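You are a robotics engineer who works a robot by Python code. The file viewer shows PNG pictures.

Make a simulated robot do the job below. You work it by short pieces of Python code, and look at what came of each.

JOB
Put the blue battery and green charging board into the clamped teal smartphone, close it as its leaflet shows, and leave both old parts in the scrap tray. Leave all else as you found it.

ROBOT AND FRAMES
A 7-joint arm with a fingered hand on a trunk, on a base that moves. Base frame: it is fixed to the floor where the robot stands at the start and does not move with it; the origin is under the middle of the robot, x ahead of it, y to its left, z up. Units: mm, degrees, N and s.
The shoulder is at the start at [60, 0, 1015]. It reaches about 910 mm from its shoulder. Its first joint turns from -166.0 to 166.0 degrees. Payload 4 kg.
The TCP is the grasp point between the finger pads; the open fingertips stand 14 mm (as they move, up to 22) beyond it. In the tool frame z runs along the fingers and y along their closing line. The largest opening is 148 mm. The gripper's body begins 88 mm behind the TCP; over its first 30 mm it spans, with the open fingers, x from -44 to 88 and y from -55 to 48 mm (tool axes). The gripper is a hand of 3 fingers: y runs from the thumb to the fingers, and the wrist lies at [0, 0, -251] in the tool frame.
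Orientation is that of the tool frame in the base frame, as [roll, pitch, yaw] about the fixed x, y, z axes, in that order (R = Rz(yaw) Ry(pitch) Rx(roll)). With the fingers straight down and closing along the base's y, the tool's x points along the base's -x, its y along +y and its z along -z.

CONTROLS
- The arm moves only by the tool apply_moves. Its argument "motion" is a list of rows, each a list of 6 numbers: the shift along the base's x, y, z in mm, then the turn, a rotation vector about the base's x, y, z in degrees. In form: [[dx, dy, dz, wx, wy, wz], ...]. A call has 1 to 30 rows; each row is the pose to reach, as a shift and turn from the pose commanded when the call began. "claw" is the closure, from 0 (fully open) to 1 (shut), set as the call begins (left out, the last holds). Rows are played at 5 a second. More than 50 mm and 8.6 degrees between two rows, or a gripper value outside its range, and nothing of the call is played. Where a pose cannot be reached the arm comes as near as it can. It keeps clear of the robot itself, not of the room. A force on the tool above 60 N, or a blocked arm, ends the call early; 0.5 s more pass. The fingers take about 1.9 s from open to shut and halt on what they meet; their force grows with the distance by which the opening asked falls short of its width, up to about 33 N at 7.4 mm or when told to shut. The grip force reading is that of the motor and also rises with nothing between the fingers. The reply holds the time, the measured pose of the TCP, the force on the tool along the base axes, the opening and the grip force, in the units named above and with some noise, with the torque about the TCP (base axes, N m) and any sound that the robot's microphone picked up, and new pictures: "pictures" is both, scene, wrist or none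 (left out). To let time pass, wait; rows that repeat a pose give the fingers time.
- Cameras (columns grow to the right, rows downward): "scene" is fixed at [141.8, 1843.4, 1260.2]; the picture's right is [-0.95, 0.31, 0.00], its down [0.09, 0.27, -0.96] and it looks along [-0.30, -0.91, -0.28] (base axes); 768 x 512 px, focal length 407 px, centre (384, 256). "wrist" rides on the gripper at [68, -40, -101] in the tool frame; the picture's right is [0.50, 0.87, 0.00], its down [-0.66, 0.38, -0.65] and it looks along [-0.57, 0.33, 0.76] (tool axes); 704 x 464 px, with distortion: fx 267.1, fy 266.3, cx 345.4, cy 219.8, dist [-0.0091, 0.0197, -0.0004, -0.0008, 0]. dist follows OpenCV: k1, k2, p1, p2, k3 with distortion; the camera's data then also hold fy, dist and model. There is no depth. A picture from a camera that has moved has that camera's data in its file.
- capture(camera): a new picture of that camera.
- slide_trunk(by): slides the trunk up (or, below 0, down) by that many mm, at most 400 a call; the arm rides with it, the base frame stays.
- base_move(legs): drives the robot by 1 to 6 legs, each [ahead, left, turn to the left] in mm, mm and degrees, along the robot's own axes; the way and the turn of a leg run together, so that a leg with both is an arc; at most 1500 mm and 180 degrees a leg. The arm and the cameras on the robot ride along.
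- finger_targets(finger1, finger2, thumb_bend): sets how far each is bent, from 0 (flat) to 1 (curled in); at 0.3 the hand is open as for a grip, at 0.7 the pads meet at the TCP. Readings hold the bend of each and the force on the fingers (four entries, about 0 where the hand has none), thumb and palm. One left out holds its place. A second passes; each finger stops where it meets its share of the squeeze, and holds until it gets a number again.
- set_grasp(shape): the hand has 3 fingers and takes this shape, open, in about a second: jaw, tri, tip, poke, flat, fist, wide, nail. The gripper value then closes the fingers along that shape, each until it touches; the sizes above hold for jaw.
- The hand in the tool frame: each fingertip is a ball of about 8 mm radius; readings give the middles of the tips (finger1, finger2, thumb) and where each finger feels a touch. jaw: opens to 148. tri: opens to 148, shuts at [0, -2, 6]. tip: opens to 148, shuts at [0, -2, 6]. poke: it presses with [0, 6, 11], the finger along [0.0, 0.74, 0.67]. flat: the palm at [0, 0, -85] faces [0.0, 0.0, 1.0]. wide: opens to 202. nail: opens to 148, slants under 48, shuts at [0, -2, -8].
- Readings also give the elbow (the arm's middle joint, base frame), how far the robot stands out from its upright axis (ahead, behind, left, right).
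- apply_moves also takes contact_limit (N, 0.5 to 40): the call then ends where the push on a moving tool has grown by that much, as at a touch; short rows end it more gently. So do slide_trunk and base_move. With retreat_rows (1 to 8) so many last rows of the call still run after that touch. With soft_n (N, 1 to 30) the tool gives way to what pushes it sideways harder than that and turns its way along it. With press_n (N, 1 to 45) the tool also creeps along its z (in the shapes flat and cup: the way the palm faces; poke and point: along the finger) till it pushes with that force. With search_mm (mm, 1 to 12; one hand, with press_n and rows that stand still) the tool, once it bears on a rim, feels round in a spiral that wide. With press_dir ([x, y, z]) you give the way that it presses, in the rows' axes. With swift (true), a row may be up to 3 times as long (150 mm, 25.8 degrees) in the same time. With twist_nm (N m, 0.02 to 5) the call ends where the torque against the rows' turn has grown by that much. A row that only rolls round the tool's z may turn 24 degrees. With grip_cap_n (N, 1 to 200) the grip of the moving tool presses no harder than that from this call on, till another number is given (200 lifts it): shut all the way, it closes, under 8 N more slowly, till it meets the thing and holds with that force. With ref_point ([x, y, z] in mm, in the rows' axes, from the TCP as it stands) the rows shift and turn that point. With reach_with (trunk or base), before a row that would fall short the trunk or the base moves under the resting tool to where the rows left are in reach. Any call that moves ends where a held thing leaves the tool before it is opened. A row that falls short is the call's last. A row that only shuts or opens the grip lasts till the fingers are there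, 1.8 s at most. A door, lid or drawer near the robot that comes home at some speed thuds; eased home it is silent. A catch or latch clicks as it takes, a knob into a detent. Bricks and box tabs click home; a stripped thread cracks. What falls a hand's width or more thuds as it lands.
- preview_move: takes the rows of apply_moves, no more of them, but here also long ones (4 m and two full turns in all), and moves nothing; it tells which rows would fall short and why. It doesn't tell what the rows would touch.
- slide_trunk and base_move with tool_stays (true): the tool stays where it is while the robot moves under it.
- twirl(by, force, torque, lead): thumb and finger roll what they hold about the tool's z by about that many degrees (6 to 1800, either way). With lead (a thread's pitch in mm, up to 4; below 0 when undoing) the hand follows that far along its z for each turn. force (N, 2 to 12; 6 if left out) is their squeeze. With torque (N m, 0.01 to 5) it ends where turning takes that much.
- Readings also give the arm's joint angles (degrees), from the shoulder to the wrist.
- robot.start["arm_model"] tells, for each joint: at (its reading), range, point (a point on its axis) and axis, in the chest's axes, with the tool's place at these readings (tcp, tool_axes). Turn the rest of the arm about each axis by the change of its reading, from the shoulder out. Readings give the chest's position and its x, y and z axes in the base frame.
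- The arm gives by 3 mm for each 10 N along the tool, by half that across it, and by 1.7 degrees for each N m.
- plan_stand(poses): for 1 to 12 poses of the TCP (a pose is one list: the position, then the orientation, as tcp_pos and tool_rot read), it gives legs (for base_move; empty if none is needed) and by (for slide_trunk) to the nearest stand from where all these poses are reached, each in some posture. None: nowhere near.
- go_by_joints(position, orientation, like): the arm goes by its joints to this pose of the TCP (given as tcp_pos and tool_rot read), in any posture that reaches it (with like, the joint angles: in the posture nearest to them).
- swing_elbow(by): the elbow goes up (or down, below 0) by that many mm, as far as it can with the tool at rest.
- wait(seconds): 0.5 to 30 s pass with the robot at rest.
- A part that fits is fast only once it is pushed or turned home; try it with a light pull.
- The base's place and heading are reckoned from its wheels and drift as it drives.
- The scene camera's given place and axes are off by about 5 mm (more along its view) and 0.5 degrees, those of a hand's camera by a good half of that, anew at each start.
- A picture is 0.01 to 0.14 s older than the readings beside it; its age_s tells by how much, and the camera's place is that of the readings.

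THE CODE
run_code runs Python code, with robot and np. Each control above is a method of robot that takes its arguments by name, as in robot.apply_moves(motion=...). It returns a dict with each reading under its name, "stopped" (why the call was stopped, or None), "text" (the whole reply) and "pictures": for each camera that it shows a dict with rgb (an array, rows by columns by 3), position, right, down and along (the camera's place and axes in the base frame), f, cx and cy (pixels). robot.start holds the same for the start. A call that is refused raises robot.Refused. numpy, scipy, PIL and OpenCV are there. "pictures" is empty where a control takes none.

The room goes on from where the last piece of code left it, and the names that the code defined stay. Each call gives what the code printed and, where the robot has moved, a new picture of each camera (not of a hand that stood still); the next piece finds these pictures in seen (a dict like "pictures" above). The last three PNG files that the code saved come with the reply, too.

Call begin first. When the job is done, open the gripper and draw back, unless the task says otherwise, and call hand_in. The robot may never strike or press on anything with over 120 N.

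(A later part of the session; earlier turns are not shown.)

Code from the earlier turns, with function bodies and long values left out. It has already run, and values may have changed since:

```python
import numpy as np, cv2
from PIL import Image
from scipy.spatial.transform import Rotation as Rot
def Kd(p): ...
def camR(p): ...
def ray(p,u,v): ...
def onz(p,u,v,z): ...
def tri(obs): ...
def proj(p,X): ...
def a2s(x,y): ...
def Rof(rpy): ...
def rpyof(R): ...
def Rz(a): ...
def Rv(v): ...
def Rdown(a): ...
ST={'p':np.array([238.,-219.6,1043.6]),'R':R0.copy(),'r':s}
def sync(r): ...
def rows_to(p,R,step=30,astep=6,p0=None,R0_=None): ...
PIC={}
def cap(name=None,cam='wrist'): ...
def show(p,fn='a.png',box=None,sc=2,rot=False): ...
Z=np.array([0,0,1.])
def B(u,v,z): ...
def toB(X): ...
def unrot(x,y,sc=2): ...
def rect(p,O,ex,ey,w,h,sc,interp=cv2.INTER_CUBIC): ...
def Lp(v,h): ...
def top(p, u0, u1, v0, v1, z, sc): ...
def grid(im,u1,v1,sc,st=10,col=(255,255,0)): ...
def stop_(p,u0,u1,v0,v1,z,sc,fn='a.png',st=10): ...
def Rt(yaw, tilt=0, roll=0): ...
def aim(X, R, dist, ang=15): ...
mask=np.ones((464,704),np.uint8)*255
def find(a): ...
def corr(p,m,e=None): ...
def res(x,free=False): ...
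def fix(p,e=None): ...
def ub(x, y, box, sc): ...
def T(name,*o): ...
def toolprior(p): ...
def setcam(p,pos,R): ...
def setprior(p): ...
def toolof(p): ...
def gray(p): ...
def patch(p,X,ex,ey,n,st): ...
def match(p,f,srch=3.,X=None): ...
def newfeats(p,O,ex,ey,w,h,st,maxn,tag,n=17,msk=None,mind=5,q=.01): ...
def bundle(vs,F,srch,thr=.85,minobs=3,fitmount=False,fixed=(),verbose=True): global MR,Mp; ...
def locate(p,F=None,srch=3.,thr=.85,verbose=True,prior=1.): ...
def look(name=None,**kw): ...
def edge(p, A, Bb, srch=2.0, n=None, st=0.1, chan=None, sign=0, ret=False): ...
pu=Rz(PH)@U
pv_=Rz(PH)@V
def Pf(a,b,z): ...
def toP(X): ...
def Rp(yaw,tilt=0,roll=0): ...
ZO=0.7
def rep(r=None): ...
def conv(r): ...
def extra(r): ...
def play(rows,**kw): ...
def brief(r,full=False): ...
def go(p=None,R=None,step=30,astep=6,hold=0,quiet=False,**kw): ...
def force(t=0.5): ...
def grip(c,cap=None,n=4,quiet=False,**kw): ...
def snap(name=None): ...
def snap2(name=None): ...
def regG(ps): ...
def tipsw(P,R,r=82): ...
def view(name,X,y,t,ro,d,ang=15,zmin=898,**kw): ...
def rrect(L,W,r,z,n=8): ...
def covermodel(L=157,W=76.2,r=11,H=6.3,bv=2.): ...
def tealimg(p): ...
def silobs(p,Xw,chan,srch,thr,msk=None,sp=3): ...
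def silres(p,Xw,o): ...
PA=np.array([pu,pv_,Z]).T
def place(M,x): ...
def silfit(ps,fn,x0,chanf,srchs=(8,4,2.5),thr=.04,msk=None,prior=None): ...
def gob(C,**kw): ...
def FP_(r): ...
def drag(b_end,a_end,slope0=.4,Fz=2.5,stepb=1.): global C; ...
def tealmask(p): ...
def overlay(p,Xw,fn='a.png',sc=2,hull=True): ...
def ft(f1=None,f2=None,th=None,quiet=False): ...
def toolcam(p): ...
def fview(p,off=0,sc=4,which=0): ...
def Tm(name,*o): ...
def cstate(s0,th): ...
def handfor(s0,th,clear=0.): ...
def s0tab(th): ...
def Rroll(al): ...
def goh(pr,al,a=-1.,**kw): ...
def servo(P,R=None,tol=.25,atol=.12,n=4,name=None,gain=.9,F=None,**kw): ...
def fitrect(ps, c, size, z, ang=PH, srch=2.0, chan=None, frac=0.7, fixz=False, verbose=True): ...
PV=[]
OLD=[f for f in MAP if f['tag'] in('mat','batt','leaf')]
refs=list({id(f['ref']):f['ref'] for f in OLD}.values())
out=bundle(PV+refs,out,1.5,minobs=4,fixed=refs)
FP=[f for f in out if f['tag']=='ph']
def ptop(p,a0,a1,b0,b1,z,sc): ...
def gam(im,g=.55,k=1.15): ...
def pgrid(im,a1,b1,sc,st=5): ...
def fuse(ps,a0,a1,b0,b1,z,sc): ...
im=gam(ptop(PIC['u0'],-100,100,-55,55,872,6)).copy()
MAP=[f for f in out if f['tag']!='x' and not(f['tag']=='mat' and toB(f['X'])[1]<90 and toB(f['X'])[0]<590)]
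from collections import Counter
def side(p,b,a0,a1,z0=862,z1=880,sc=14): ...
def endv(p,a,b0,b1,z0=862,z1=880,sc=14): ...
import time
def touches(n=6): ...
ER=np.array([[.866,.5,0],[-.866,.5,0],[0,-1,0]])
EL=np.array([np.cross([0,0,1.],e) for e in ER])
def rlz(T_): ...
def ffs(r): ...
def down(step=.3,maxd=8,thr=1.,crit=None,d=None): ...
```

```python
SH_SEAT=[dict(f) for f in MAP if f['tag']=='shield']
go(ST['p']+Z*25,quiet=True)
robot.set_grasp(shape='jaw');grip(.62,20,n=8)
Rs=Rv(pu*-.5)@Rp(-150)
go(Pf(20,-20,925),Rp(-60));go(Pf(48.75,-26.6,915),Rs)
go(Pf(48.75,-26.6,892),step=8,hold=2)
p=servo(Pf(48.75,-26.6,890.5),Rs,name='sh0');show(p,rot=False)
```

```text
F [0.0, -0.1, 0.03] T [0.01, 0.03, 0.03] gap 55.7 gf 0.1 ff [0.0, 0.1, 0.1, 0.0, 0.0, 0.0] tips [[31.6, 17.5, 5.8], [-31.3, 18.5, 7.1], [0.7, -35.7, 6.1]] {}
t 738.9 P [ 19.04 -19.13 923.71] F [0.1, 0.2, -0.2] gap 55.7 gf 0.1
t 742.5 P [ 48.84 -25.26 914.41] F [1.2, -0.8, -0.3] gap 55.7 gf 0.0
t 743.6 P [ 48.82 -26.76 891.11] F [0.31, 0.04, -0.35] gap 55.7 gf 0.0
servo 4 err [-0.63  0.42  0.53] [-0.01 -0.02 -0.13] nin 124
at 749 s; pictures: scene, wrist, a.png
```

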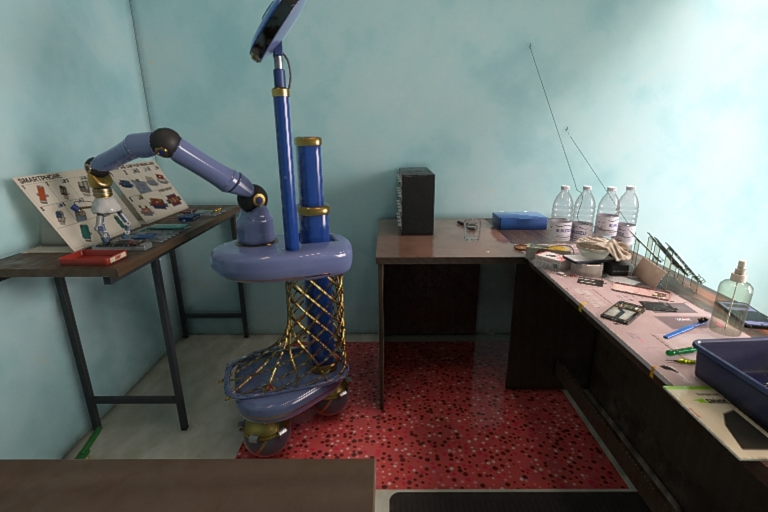

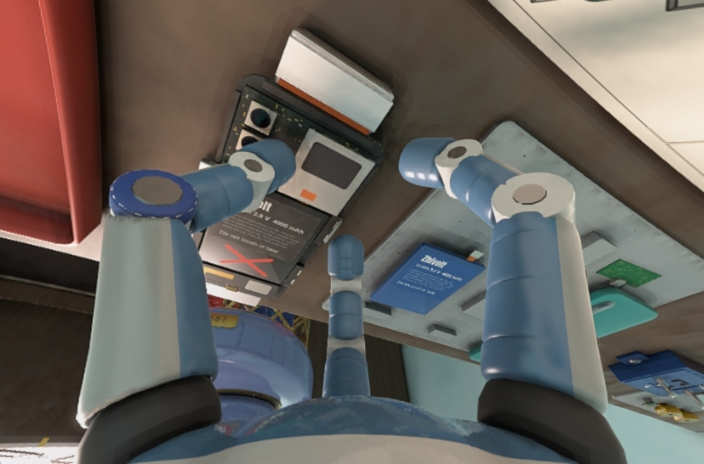

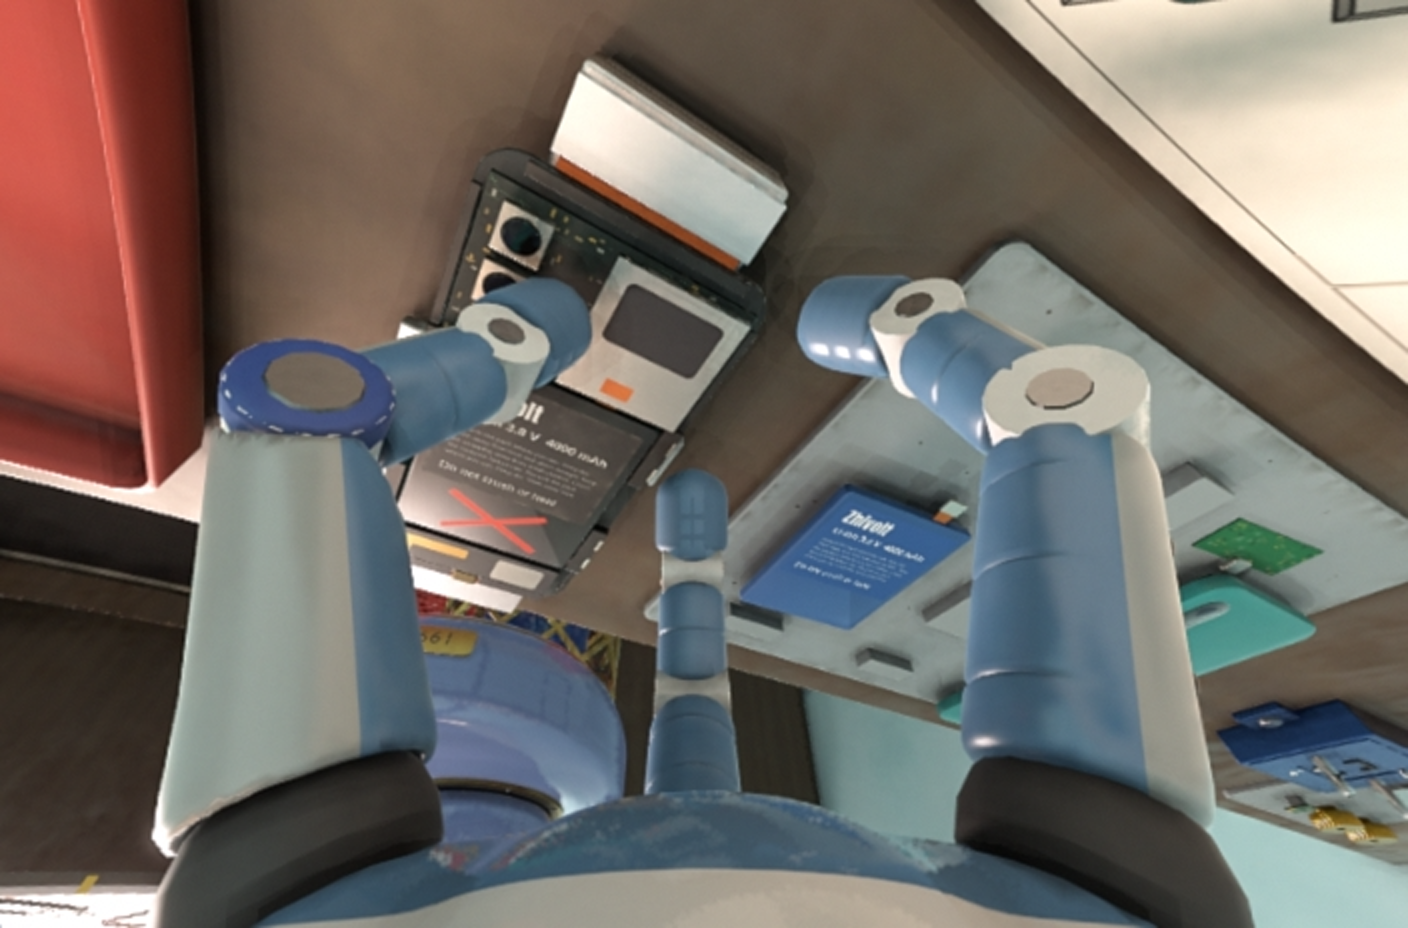

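```python
go(ST['p']+Z*4,hold=2,quiet=True)
P0=ST['p'].copy()
def st(tag):
    p=look(verbose=False);print(tag,(p['t']-P0)@PA,Rot.from_matrix(p['R']@Rs.T).as_rotvec(degrees=True)@PA,'| rd',(p['tcp']-P0)@PA,p['r']['joint angles'])
st('0');st('0')
for i in range(2): go(P0,hold=2,quiet=True);st('zero move')
for d,nm in((pu,'a'),(Z,'z')):
    for k in (.25,.5,.75,1,1.5,2,1.5,1,.75,.5,.25,0):
        go(P0+d*k,hold=2,quiet=True);st('%s %.2f'%(nm,k))
```

```text
0 [ 0.7  -0.76 -1.82] [ 0.04 -0.01  0.11] | rd [ 1.27  0.47 -1.31] [-26.1, 48.0, -59.0, 85.7, 42.0, 70.5, 69.9]
0 [ 0.71 -0.76 -1.81] [ 0.04 -0.01  0.11] | rd [ 1.27  0.47 -1.31] [-26.1, 48.0, -59.0, 85.7, 42.0, 70.5, 69.9]
zero move [ 0.71 -0.76 -1.81] [ 0.04 -0.02  0.11] | rd [ 1.27  0.47 -1.31] [-26.1, 48.0, -59.0, 85.7, 42.0, 70.5, 69.9]
zero move [ 0.72 -0.76 -1.8 ] [ 0.04 -0.02  0.11] | rd [ 1.27  0.47 -1.31] [-26.1, 48.0, -59.0, 85.7, 42.0, 70.5, 69.9]
a 0.25 [ 0.7  -0.76 -1.81] [ 0.04 -0.01  0.11] | rd [ 1.27  0.47 -1.31] [-26.1, 48.0, -59.0, 85.7, 42.0, 70.5, 69.9]
a 0.50 [ 0.71 -0.75 -1.81] [ 0.04 -0.01  0.11] | rd [ 1.27  0.47 -1.31] [-26.1, 48.0, -59.0, 85.7, 42.0, 70.5, 69.9]
a 0.75 [ 0.71 -0.76 -1.81] [ 0.04 -0.01  0.11] | rd [ 1.27  0.47 -1.31] [-26.1, 48.0, -59.0, 85.7, 42.0, 70.5, 69.9]
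a 1.00 [ 0.76 -0.63 -1.13] [0.02 0.02 0.12] | rd [ 0.42  0.82 -1.61] [-26.1, 48.0, -59.1, 85.6, 42.0, 70.6, 69.9]
a 1.50 [ 0.76 -0.65 -1.12] [0.02 0.02 0.12] | rd [ 0.45  0.73 -1.61] [-26.1, 48.0, -59.1, 85.6, 42.0, 70.6, 69.9]
a 2.00 [ 1.82 -0.51 -1.38] [-0.    0.01  0.13] | rd [ 1.31  0.38 -2.01] [-25.9, 48.1, -59.0, 85.3, 42.0, 70.7, 70.0]
a 1.50 [ 1.82 -0.51 -1.36] [0.   0.01 0.13] | rd [ 1.31  0.38 -2.01] [-25.9, 48.1, -59.0, 85.3, 42.0, 70.7, 70.0]
a 1.00 [ 0.89 -0.45 -0.61] [ 0.02 -0.01  0.12] | rd [ 0.52 -0.1  -0.11] [-26.1, 48.0, -59.1, 85.5, 41.9, 70.6, 70.0]
a 0.75 [ 0.89 -0.44 -0.59] [ 0.02 -0.01  0.12] | rd [ 0.52 -0.1  -0.01] [-26.1, 48.0, -59.1, 85.5, 41.9, 70.6, 70.0]
a 0.50 [ 0.95 -0.33 -0.84] [ 0.02 -0.02  0.12] | rd [ 0.58  0.03 -0.31] [-26.1, 48.0, -59.0, 85.5, 41.9, 70.6, 70.0]
a 0.25 [ 0.06 -0.23 -1.08] [0.03 0.02 0.11] | rd [ 0.17  0.63 -0.71] [-26.3, 47.9, -59.1, 85.8, 41.9, 70.5, 70.0]
a 0.00 [ 0.05 -0.23 -1.09] [0.03 0.03 0.11] | rd [ 0.13  0.73 -0.71] [-26.3, 47.9, -59.1, 85.8, 41.9, 70.5, 70.0]
z 0.25 [ 0.05 -0.24 -1.09] [0.02 0.02 0.11] | rd [ 0.17  0.63 -0.71] [-26.3, 47.9, -59.1, 85.8, 41.9, 70.5, 70.0]
z 0.50 [ 0.05 -0.23 -1.09] [0.03 0.02 0.11] | rd [ 0.17  0.63 -0.71] [-26.3, 47.9, -59.1, 85.8, 41.9, 70.5, 70.0]
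z 0.75 [ 0.05 -0.23 -1.08] [0.03 0.03 0.11] | rd [ 0.13  0.73 -0.71] [-26.3, 47.9, -59.1, 85.8, 41.9, 70.5, 70.0]
z 1.00 [ 0.09 -0.14 -0.33] [ 0.02 -0.01  0.12] | rd [ 0.01 -0.16 -0.01] [-26.3, 47.8, -59.1, 85.7, 41.9, 70.6, 70.0]
z 1.50 [ 0.09 -0.15 -0.33] [ 0.02 -0.01  0.12] | rd [ 0.01 -0.16 -0.01] [-26.3, 47.8, -59.1, 85.7, 41.9, 70.6, 70.0]
z 2.00 [ 0.21 -0.05  0.46] [0.03 0.02 0.12] | rd [1.12 0.63 0.89] [-26.3, 47.8, -59.1, 85.6, 41.8, 70.7, 70.1]
z 1.50 [ 0.25 -0.95  0.18] [0.02 0.02 0.12] | rd [1.31 0.38 1.39] [-26.2, 47.8, -59.1, 85.7, 41.8, 70.6, 70.0]
z 1.00 [ 0.32 -0.86 -0.09] [0.02 0.03 0.13] | rd [1.37 0.51 1.19] [-26.2, 47.8, -59.1, 85.7, 41.8, 70.6, 70.0]
z 0.75 [ 0.5  -0.68 -0.57] [0.02 0.01 0.12] | rd [ 0.42 -0.44 -0.21] [-26.1, 47.9, -59.0, 85.6, 41.9, 70.6, 70.0]
z 0.50 [ 0.48 -0.68 -0.55] [0.03 0.01 0.12] | rd [ 0.42 -0.44 -0.21] [-26.1, 47.9, -59.0, 85.6, 41.9, 70.6, 70.0]
z 0.25 [ 0.48 -0.68 -0.56] [0.03 0.01 0.12] | rd [ 0.42 -0.44 -0.21] [-26.1, 47.9, -59.0, 85.6, 41.9, 70.6, 70.0]
z 0.00 [ 0.56 -0.58 -0.79] [0.03 0.   0.11] | rd [ 0.48 -0.32 -0.51] [-26.1, 47.9, -59.0, 85.6, 41.9, 70.6, 70.0]
at 782 s; pictures: scene, wrist
```

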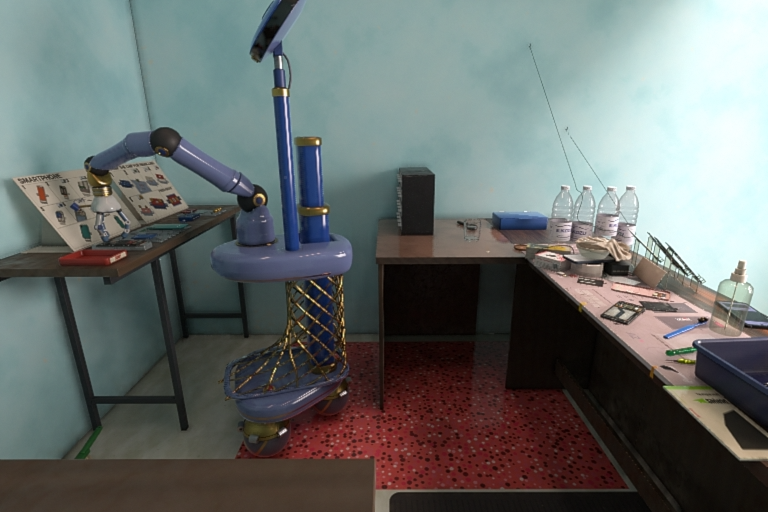

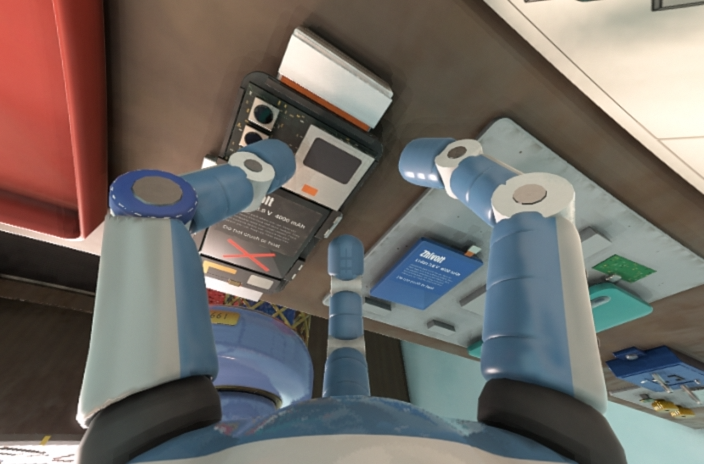

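```python
LOG=[];last=None
def ramp(d,ks,nm):
    global last
    for k in ks:
        go(P0+d*k,hold=1,quiet=True);p=look(verbose=False);x=(p['t']-P0)@PA;LOG.append((d*k@PA,x))
        if last is None or np.abs(x-last).max()>.04: print(nm,'%.2f'%k,x,'jump',None if last is None else x-last,'err',x-d*k@PA)
        last=x
ks=list(np.arange(0,3.01,.15))+list(np.arange(2.85,-.01,-.15))
t0=time.time();ramp(pu,ks,'a');ramp(Z,ks,'z');print(time.time()-t0)
```

```text
a 0.00 [ 0.57 -0.58 -0.78] jump None err [ 0.57 -0.58 -0.78]
a 0.30 [ 0.62  0.54 -1.03] jump [ 0.05  1.13 -0.27] err [ 0.32  0.54 -1.03]
a 0.45 [ 0.69 -0.41 -1.29] jump [ 0.07 -0.96 -0.26] err [ 0.24 -0.41 -1.29]
a 0.60 [ 0.76  0.67 -0.51] jump [0.07 1.08 0.78] err [ 0.16  0.67 -0.51]
a 1.05 [ 0.79 -0.23 -0.83] jump [ 0.04 -0.9  -0.3 ] err [-0.26 -0.23 -0.83]
a 1.20 [ 1.89 -0.1  -1.  ] jump [ 1.1   0.14 -0.17] err [ 0.69 -0.1  -1.  ]
a 1.50 [ 0.96 -0.01 -0.3 ] jump [-0.94  0.1   0.69] err [-0.54 -0.01 -0.3 ]
a 1.65 [ 1.03  0.09 -0.55] jump [ 0.06  0.1  -0.25] err [-0.62  0.09 -0.55]
a 1.80 [ 1.08  0.18 -0.82] jump [ 0.06  0.09 -0.27] err [-0.72  0.18 -0.82]
a 2.40 [ 2.19  0.26 -1.  ] jump [ 1.09  0.08 -0.21] err [-0.21  0.26 -1.  ]
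a 2.25 [ 1.24  0.37 -1.22] jump [-0.94  0.11 -0.22] err [-1.01  0.37 -1.22]
a 0.45 [ 0.28 -0.55 -0.52] jump [-0.96 -0.94  0.71] err [-0.17 -0.55 -0.52]
a 0.15 [ 0.45 -0.36 -1.04] jump [ 0.16  0.2  -0.52] err [ 0.3  -0.36 -1.04]
a 0.00 [ 0.46 -0.39 -0.99] jump [ 0.01 -0.03  0.05] err [ 0.46 -0.39 -0.99]
z 0.75 [ 0.51 -0.28 -0.25] jump [0.06 0.11 0.76] err [ 0.51 -0.28 -1.  ]
z 1.95 [ 0.62 -0.1   0.28] jump [0.12 0.17 0.55] err [ 0.62 -0.1  -1.67]
z 2.85 [-0.3  -0.01  1.09] jump [-0.92  0.08  0.79] err [-0.3  -0.01 -1.76]
z 2.40 [-0.27  0.07  0.8 ] jump [ 0.04  0.08 -0.29] err [-0.27  0.07 -1.6 ]
z 2.25 [0.81 0.16 0.55] jump [ 1.08  0.09 -0.25] err [ 0.81  0.16 -1.7 ]
z 1.95 [ 0.87 -0.77  0.31] jump [ 0.06 -0.93 -0.25] err [ 0.87 -0.77 -1.64]
z 1.80 [-0.07 -0.67 -0.25] jump [-0.94  0.1  -0.56] err [-0.07 -0.67 -2.05]
z 1.35 [ 0.01 -0.54  0.54] jump [0.08 0.13 0.77] err [ 0.01 -0.54 -0.81]
z 1.05 [ 0.05 -0.51 -0.73] jump [ 0.06  0.04 -1.26] err [ 0.05 -0.51 -1.78]
296.98645853996277
at 865 s; pictures: scene, wrist
```

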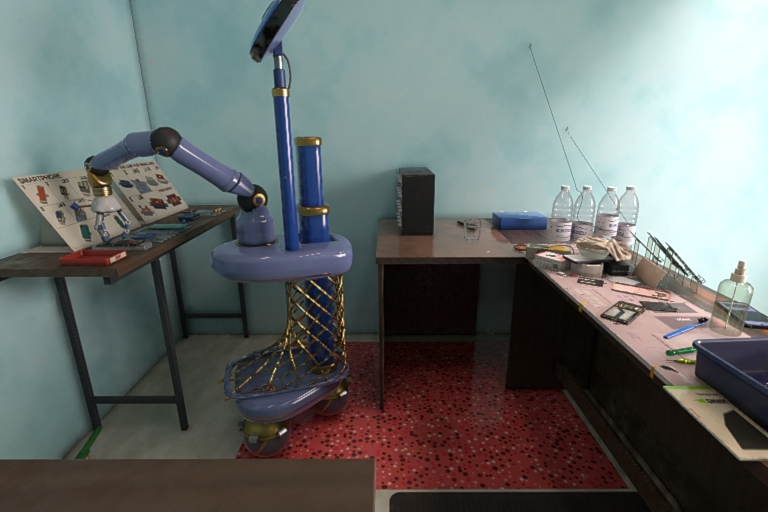

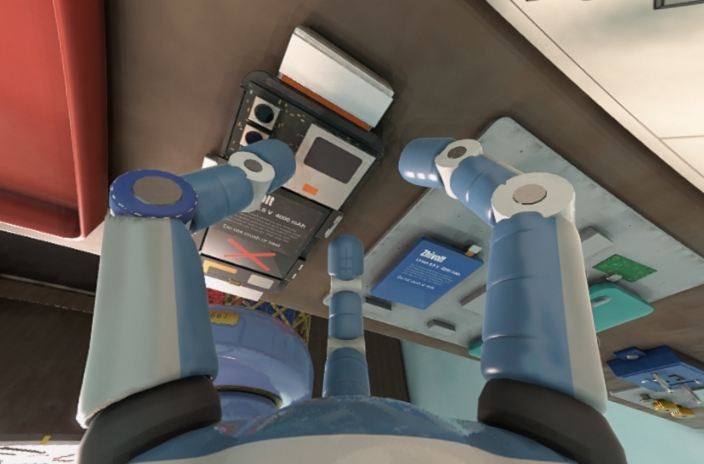

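```python
def trunk(by,**kw):
    r=conv(robot.slide_trunk(by=float(by),**kw));ST['r']=r
    if r['stopped']: print('!! trunk stop',r['stopped']);sync(r)
    else: ST['p']=ST['p']+Z*by
    if 'heard' in r: print('HEARD',r['heard'])
    return r
st('start')
for by in (.3,.3,.3,1,2,-1,-.3,-.3,-.3,-2):
    r=trunk(by);print(by,r['time_s'],r['trunk travel left (down, up)'],end=' ');st('')
go(hold=2,quiet=True);st('zero')
```

```text
start [ 0.06 -0.5  -0.7 ] [ 0.02 -0.    0.12] | rd [-0.28  0.38  0.79] [-26.1, 47.7, -58.9, 85.8, 41.7, 70.4, 70.1]
0.3 865.6 [-451.0, 139.0]  [ 0.06 -0.5  -0.7 ] [ 0.02 -0.    0.13] | rd [-0.28  0.38  0.79] [-26.1, 47.7, -58.9, 85.8, 41.7, 70.4, 70.1]
0.3 866.6 [-451.0, 139.0]  [ 0.06 -0.48 -0.72] [0.02 0.   0.12] | rd [-0.28  0.38  0.79] [-26.1, 47.7, -58.9, 85.8, 41.7, 70.4, 70.1]
0.3 867.6 [-451.0, 139.0]  [ 0.13 -0.41  0.04] [0.01 0.02 0.13] | rd [ 0.17 -0.   -0.91] [-26.1, 47.7, -58.9, 85.7, 41.6, 70.5, 70.1]
1 868.7 [-452.0, 138.0]  [ 0.21 -0.3   0.82] [0.02 0.   0.13] | rd [-0.05 -0.29  2.39] [-26.1, 47.6, -58.9, 85.6, 41.6, 70.6, 70.2]
2 870.0 [-454.0, 136.0]  [ 0.21 -0.12  2.82] [ 0.01 -0.02  0.13] | rd [-0.12  1.17  3.19] [-26.4, 48.1, -59.4, 85.7, 42.2, 70.7, 69.8]
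-1 870.9 [-453.0, 137.0]  [ 0.29 -0.01  2.54] [0.   0.02 0.13] | rd [-0.06  1.29  2.89] [-26.4, 48.1, -59.4, 85.7, 42.2, 70.7, 69.8]
-0.3 871.9 [-453.0, 137.0]  [0.33 0.08 2.29] [ 0.03 -0.02  0.14] | rd [0.01 1.42 2.59] [-26.4, 48.1, -59.4, 85.7, 42.2, 70.6, 69.8]
-0.3 872.9 [-453.0, 137.0]  [0.42 0.18 1.02] [0.02 0.02 0.13] | rd [1.62 0.38 0.89] [-26.4, 48.2, -59.3, 85.8, 42.3, 70.5, 69.8]
-0.3 874.0 [-453.0, 137.0]  [0.42 0.19 1.02] [0.01 0.03 0.13] | rd [1.62 0.38 0.89] [-26.4, 48.2, -59.3, 85.8, 42.3, 70.5, 69.8]
-2 875.1 [-451.0, 139.0]  [ 0.5   0.39 -0.8 ] [ 0.02 -0.01  0.13] | rd [ 0.58  0.98 -0.61] [-26.4, 48.2, -59.5, 85.6, 42.3, 70.8, 69.9]
zero [ 0.52  0.38 -0.79] [ 0.02 -0.01  0.13] | rd [ 0.61  0.88 -0.61] [-26.4, 48.2, -59.5, 85.6, 42.3, 70.8, 69.9]
at 877 s; pictures: scene, wrist
```

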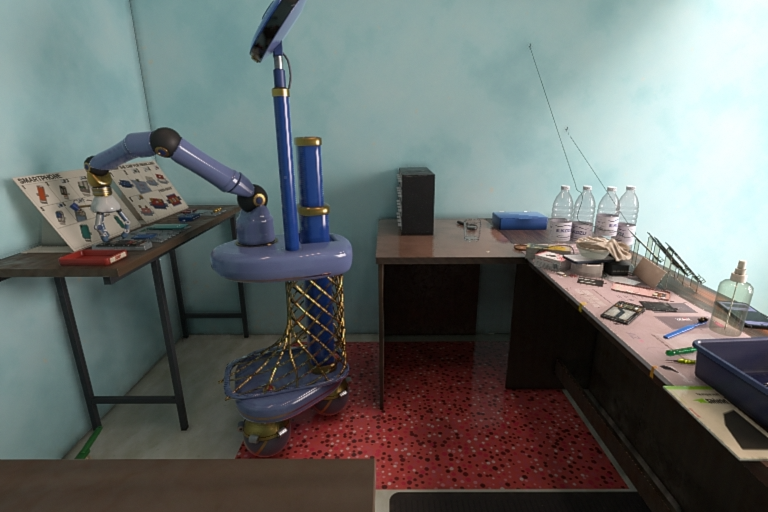

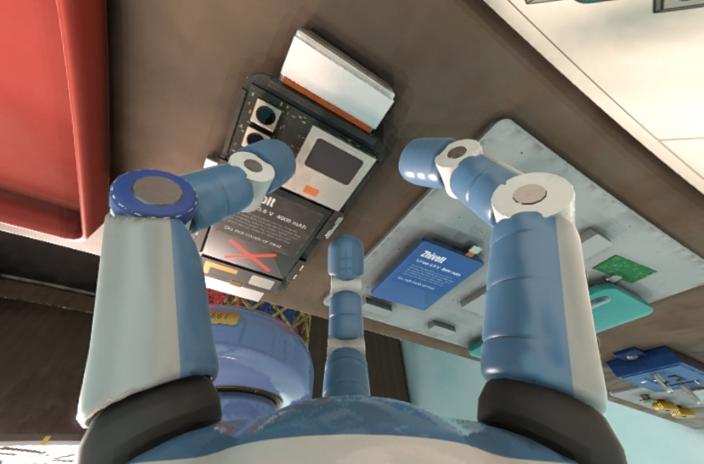

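```python
def tw(p,T_): return np.array([toP(p['t']+p['R']@t)-[0,0,ZO] for t in T_])
def state(name=None,n=5,F=None):
    p=look(name,verbose=False,F=F);T_,Tp,Fq=touches(n)
    print('tool',toP(p['t']),'rot',Rot.from_matrix(p['R']@p['cR'].T).as_rotvec(degrees=True)@PA,'nin',p['nin'],'F(f1,f2,th | a,b,z)',Fq,'gap',ST['r']['finger_gap'])
    for nm,a,b,c in zip(('f1','f2','th'),rlz(Tp),tw(p,Tp),tw(p,T_)): print('  ',nm,'tip rlz',a,'tipP',b,'touchP',c)
    return p
go(ST['p']-Z*4,hold=2,quiet=True)
down(.5,8,thr=1.2);state('sh1')
grip(1,3,n=20,quiet=True);p=state('sh2');show(p,box=(200,60,520,300),sc=4)
```

```text
tool [ 49.29 -26.34 886.79] rot [ 0.33 -0.05  0.11] nin 120 F(f1,f2,th | a,b,z) [ 0.04  0.02  2.14  0.2  -0.91  2.36] gap 57.5
   f1 tip rlz [36.12 -0.65  5.8 ] tipP [ 80.93 -43.81 880.4 ] touchP [nan nan nan]
   f2 tip rlz [36.36 -0.37  7.1 ] tipP [ 18.03 -44.94 879.07] touchP [nan nan nan]
   th tip rlz [36.32 -0.06  6.44] tipP [ 49.16   9.95 879.45] touchP [ 49.12  12.78 870.88]
tool [ 49.25 -26.83 887.07] rot [ 0.24 -0.05  0.14] nin 114 F(f1,f2,th | a,b,z) [ 1.28  1.28  2.48  0.09 -1.56  2.19] gap 38.6
   f1 tip rlz [18.79  1.74  5.4 ] tipP [ 64.67 -37.73 881.05] touchP [ 65.06 -32.05 872.23]
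   f2 tip rlz [25.93 -1.31  5.3 ] tipP [ 27.48 -41.02 881.16] touchP [ 26.33 -35.81 872.37]
   th tip rlz [29.   0.6  3.9] tipP [ 49.77   2.14 882.27] touchP [ 49.36   1.95 874.3 ]
at 895 s; pictures: scene, wrist, a.png
```

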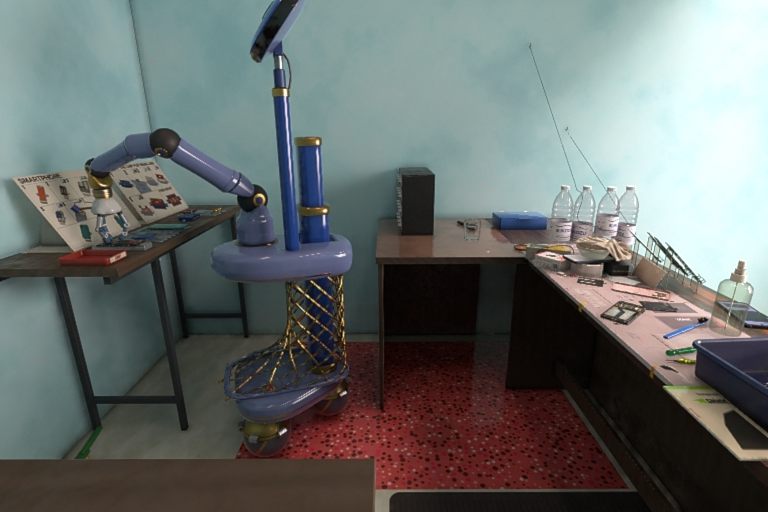

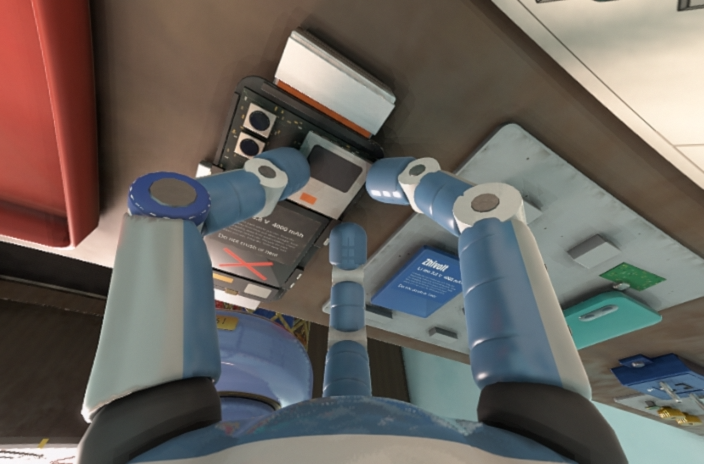

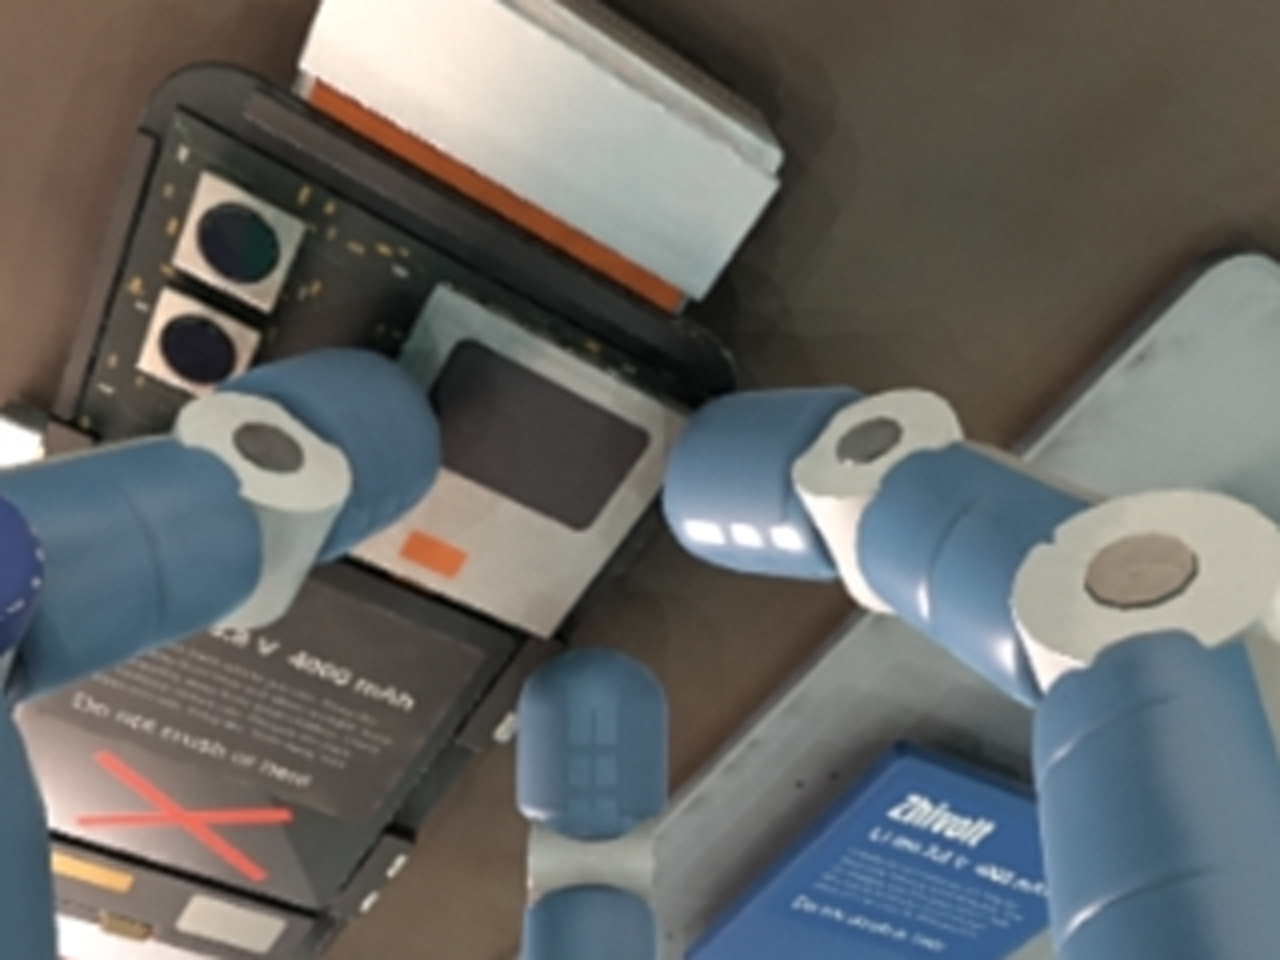

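```python
grip(.62,n=14,quiet=True)
go(ST['p']+Z*35,step=10,quiet=True)
robot.set_grasp(shape='nail');grip(.7,20,n=10)
go(Pf(40,-14,915),Rp(-70),quiet=True)
Rs=Rv(pu*-.4)@Rp(0,-3.5)
go(Pf(56,-14.65,900),Rs);go(Pf(56,-14.65,880),step=6,hold=2)
p=servo(Pf(56,-14.65,877),Rs,tol=.5,atol=.2,name='sh3')
down(.7,8,thr=1.2);p=state('sh4');show(p,box=(200,60,520,300),sc=4,rot=True)
```

```text
F [0.02, 0.05, 0.09] T [0.01, 0.02, -0.02] gap 43.1 gf 0.1 ff [0.0, 0.0, 0.1, 0.0, 0.1, 0.0] tips [[26.3, 14.8, -8.3], [-26.8, 14.9, -7.9], [0.1, -29.8, -7.7]] {}
t 911.7 P [ 56.72 -13.87 898.51] F [0.6, 0.1, 0.1] gap 43.1 gf 0.1
t 912.9 P [ 56.79 -15.33 879.91] F [-0.13, 0.07, -0.07] gap 43.1 gf 0.1
servo 1 err [0.41 0.1  0.32] [-0.14 -0.1   0.08] nin 109
tool [ 55.82 -15.04 872.48] rot [ 0.36  0.21 -0.18] nin 100 F(f1,f2,th | a,b,z) [ 3.24  0.02  0.04  0.68 -0.19  3.18] gap 43.3
   f1 tip rlz [30.3   0.29 -7.7 ] tipP [ 40.53  11.39 878.52] touchP [ 38.35   5.4  870.8 ]
   f2 tip rlz [30.66  0.5  -7.9 ] tipP [ 85.96 -15.56 881.46] touchP [nan nan nan]
   th tip rlz [29.8  0.1 -7.7] tipP [ 40.36 -40.75 878.65] touchP [nan nan nan]
at 924 s; pictures: scene, wrist, a.png
```

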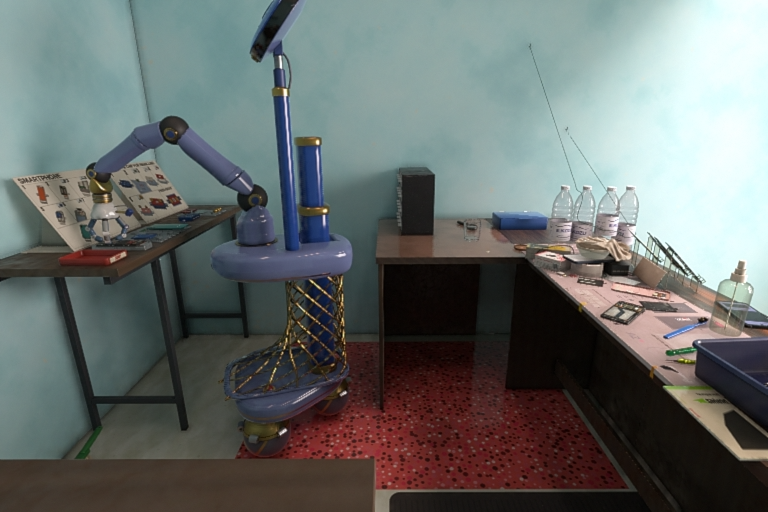

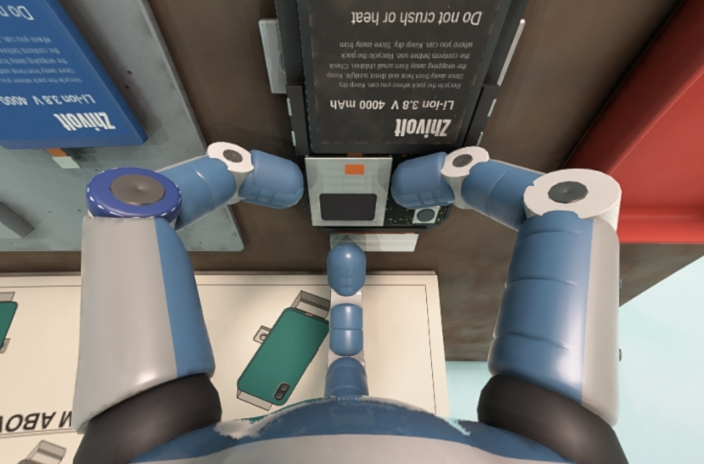

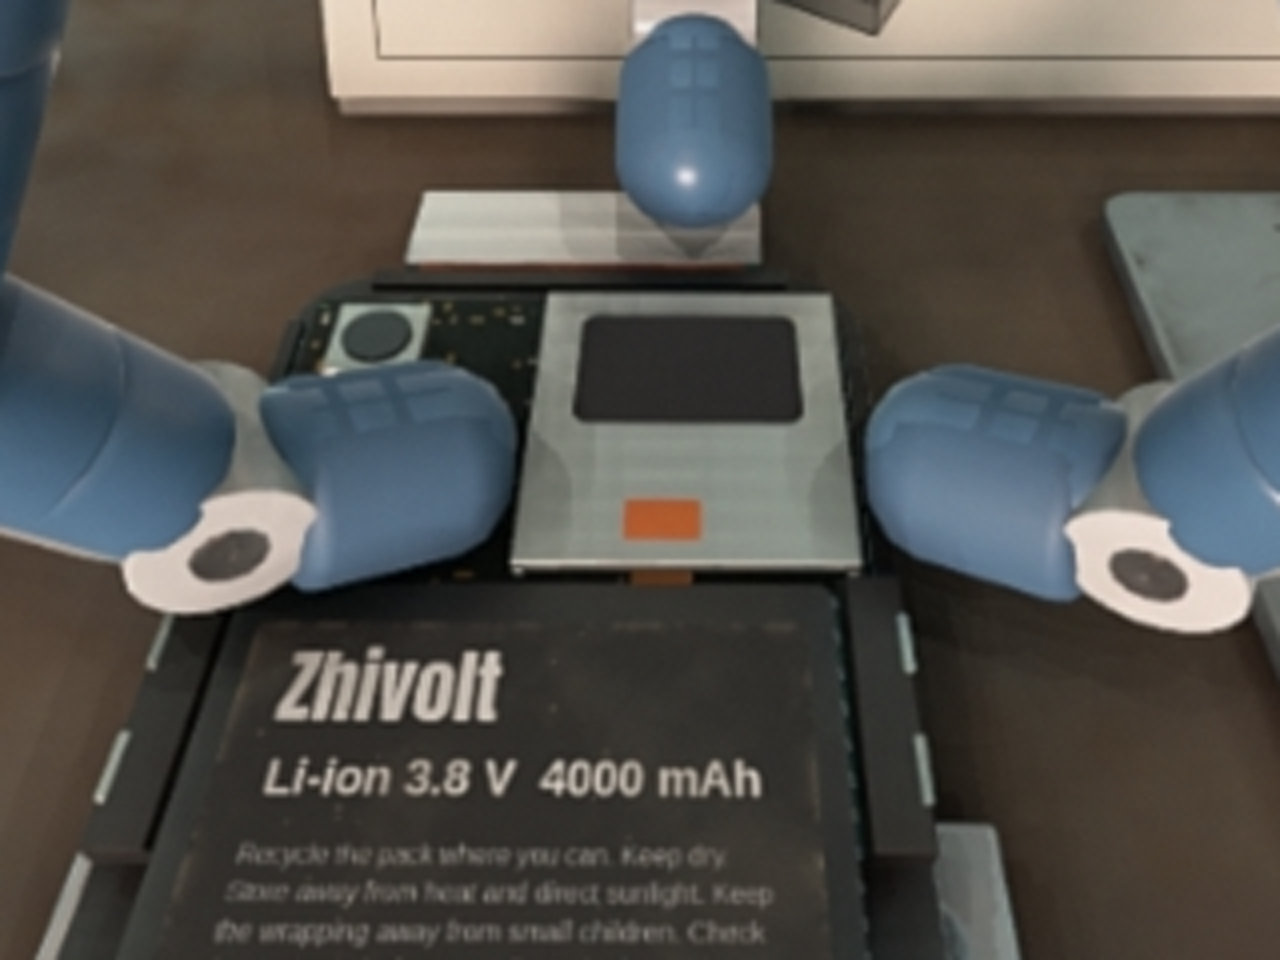

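```python
def rotabout(w,X,dp=(0,0,0),**kw):
    R=Rv(w);return go(X+R@(ST['p']-X)+np.array(dp),R@ST['R'],hold=2,quiet=True,**kw)
rotabout(pu*-.7,Pf(38,5,871),Z*.2);state()
grip(1,3,n=16,quiet=True);p=state('sh5');show(p,box=(200,60,520,300),sc=4,rot=True)
```

```text
tool [ 55.7  -14.88 873.59] rot [ 0.2   0.24 -0.23] nin 105 F(f1,f2,th | a,b,z) [ 3.92  0.02  0.04  0.68 -0.6   3.81] gap 43.0
   f1 tip rlz [30.56  0.32 -8.42] tipP [ 40.31  11.92 879.95] touchP [ 38.14   5.43 871.15]
   f2 tip rlz [30.66  0.5  -7.9 ] tipP [ 85.85 -15.28 882.56] touchP [nan nan nan]
   th tip rlz [29.8  0.1 -7.7] tipP [ 40.23 -40.47 880.16] touchP [nan nan nan]
tool [ 55.52 -14.83 872.87] rot [ 0.09  0.26 -0.13] nin 101 F(f1,f2,th | a,b,z) [ 5.02  2.96  3.88  0.14 -0.28  2.74] gap 32.5
   f1 tip rlz [27.91 -0.06 -7.4 ] tipP [ 41.13   9.44 878.28] touchP [ 38.89   3.18 871.72]
   f2 tip rlz [17.27  0.09 -7.42] tipP [ 72.34 -14.77 880.57] touchP [ 68.68 -14.   872.67]
   th tip rlz [27.58 -0.36 -7.92] tipP [ 41.59 -38.74 879.77] touchP [ 39.65 -32.22 871.71]
at 934 s; pictures: scene, wrist, a.png
```

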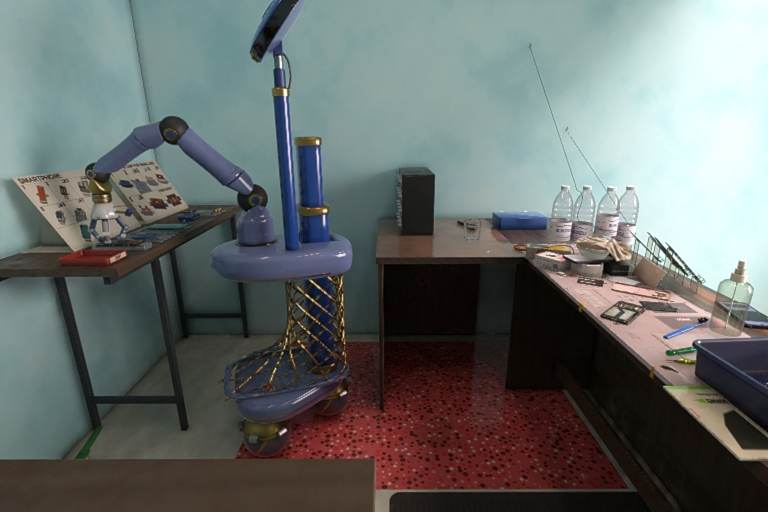

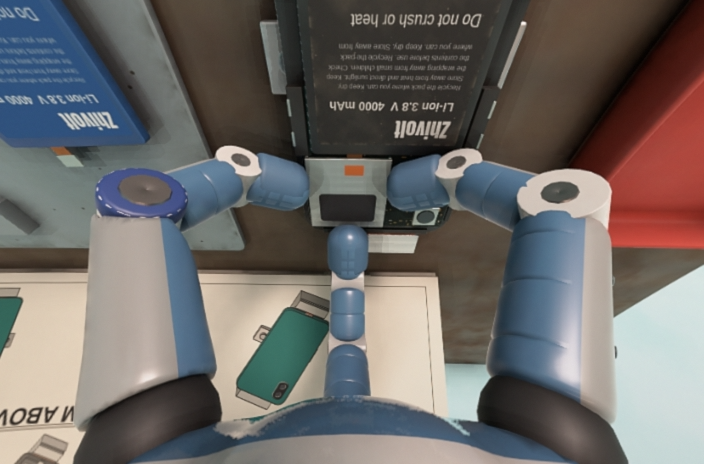

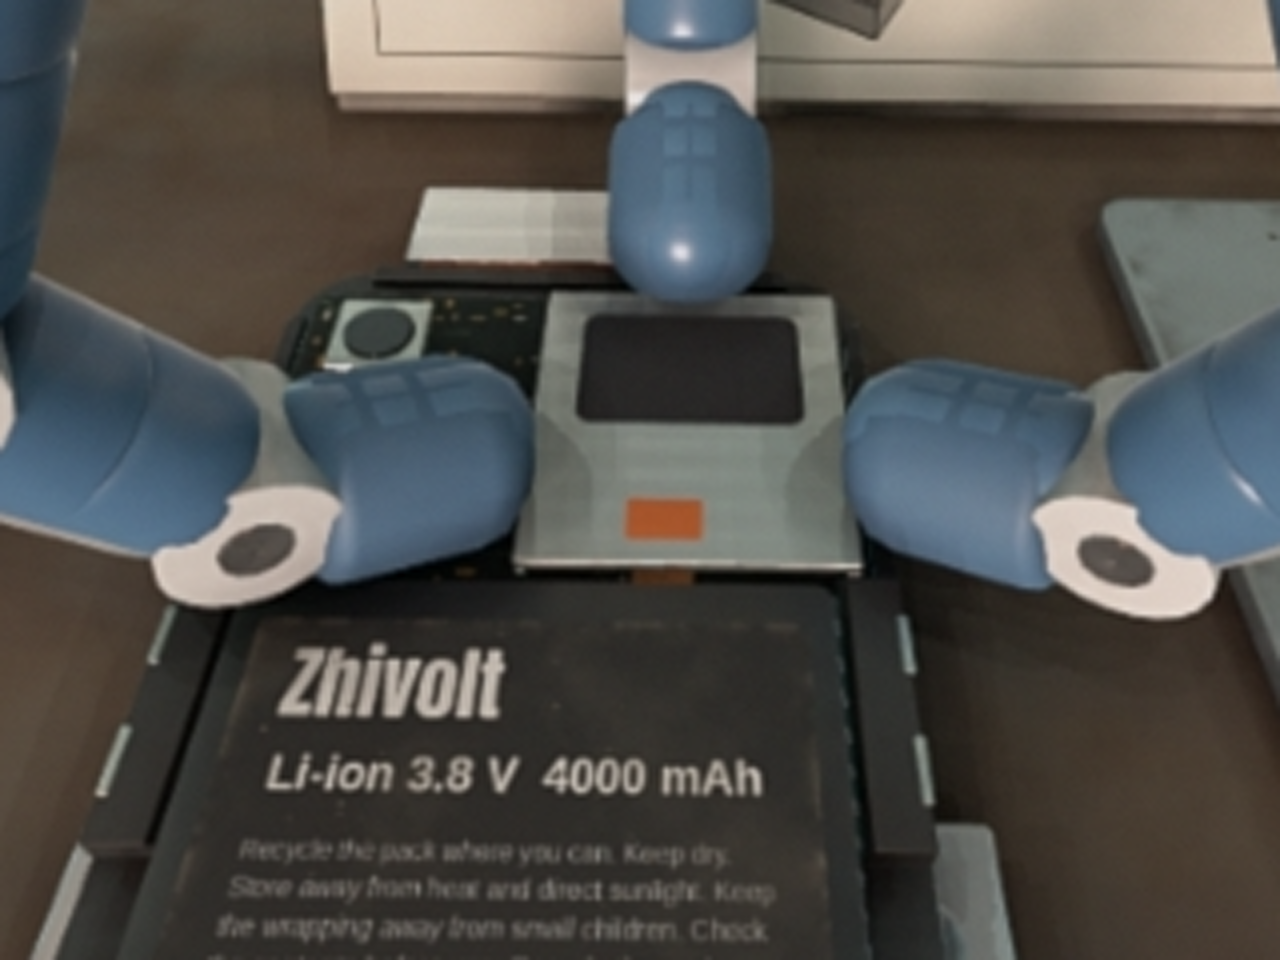

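```python
grip(1,6,n=8,quiet=True);state()
P0=ST['p'].copy()
for dz in np.arange(1,9,1.):
    r=go(P0+Z*dz,quiet=True,hold=2);print(dz,FP_(r),ffs(r),r['finger_gap'],rlz(np.array(r['fingertips']))[:,[0,2]].ravel())
    if r['stopped'] or 'heard' in r: break
p=state('sh6');show(p,box=(200,60,520,300),sc=4,rot=True)
```

```text
tool [ 55.48 -14.97 872.65] rot [ 0.11  0.26 -0.12] nin 107 F(f1,f2,th | a,b,z) [ 6.74  4.48  5.64  0.49 -0.9   2.49] gap 31.8
   f1 tip rlz [27.77  0.02 -7.76] tipP [ 41.2    9.22 878.43] touchP [ 40.29   3.22 871.5 ]
   f2 tip rlz [17.91  0.18 -7.6 ] tipP [ 72.92 -15.   880.57] touchP [ 68.41 -14.41 872.34]
   th tip rlz [27.1 -0.3 -7.8] tipP [ 41.75 -38.45 879.41] touchP [ 39.48 -32.3  871.83]
1.0 [ 0.28 -1.14  1.37] [7.  4.7 5.6] 31.8 [27.21 -9.2  17.91 -7.6  27.1  -7.8 ]
2.0 [ 0.14 -0.64 -1.3 ] [5.5 4.  5. ] 31.6 [27.77 -8.9  17.27 -6.5  27.1  -7.8 ]
3.0 [ 2.17 -0.87 -4.26] [4.7 3.8 4.8] 31.5 [27.77 -8.9  16.9  -6.7  27.1  -7.8 ]
4.0 [ 1.26 -1.87 -3.98] [4.9 3.7 6.4] 30.8 [27.77 -8.9  16.55 -6.9  27.1  -7.8 ]
HEARD pop
5.0 [-0.03 -0.22 -0.06] [5.5 3.4 6. ] 31.7 [27.77 -8.9  15.57 -8.   28.3  -7.3 ]
tool [ 55.4  -14.48 876.27] rot [ 0.05  0.21 -0.18] nin 91 F(f1,f2,th | a,b,z) [5.72 2.5  6.2  0.12 0.03 0.04] gap 31.4
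   f1 tip rlz [27.77  0.71 -8.9 ] tipP [ 41.67  10.11 883.18] touchP [ 39.23   2.92 875.17]
   f2 tip rlz [16.53 -0.43 -8.4 ] tipP [ 71.41 -13.89 884.91] touchP [ 66.45 -15.26 877.06]
   th tip rlz [28.3 -0.8 -7.3] tipP [ 41.5  -39.23 882.57] touchP [ 39.6  -31.93 876.16]
at 946 s; pictures: scene, wrist, a.png
```

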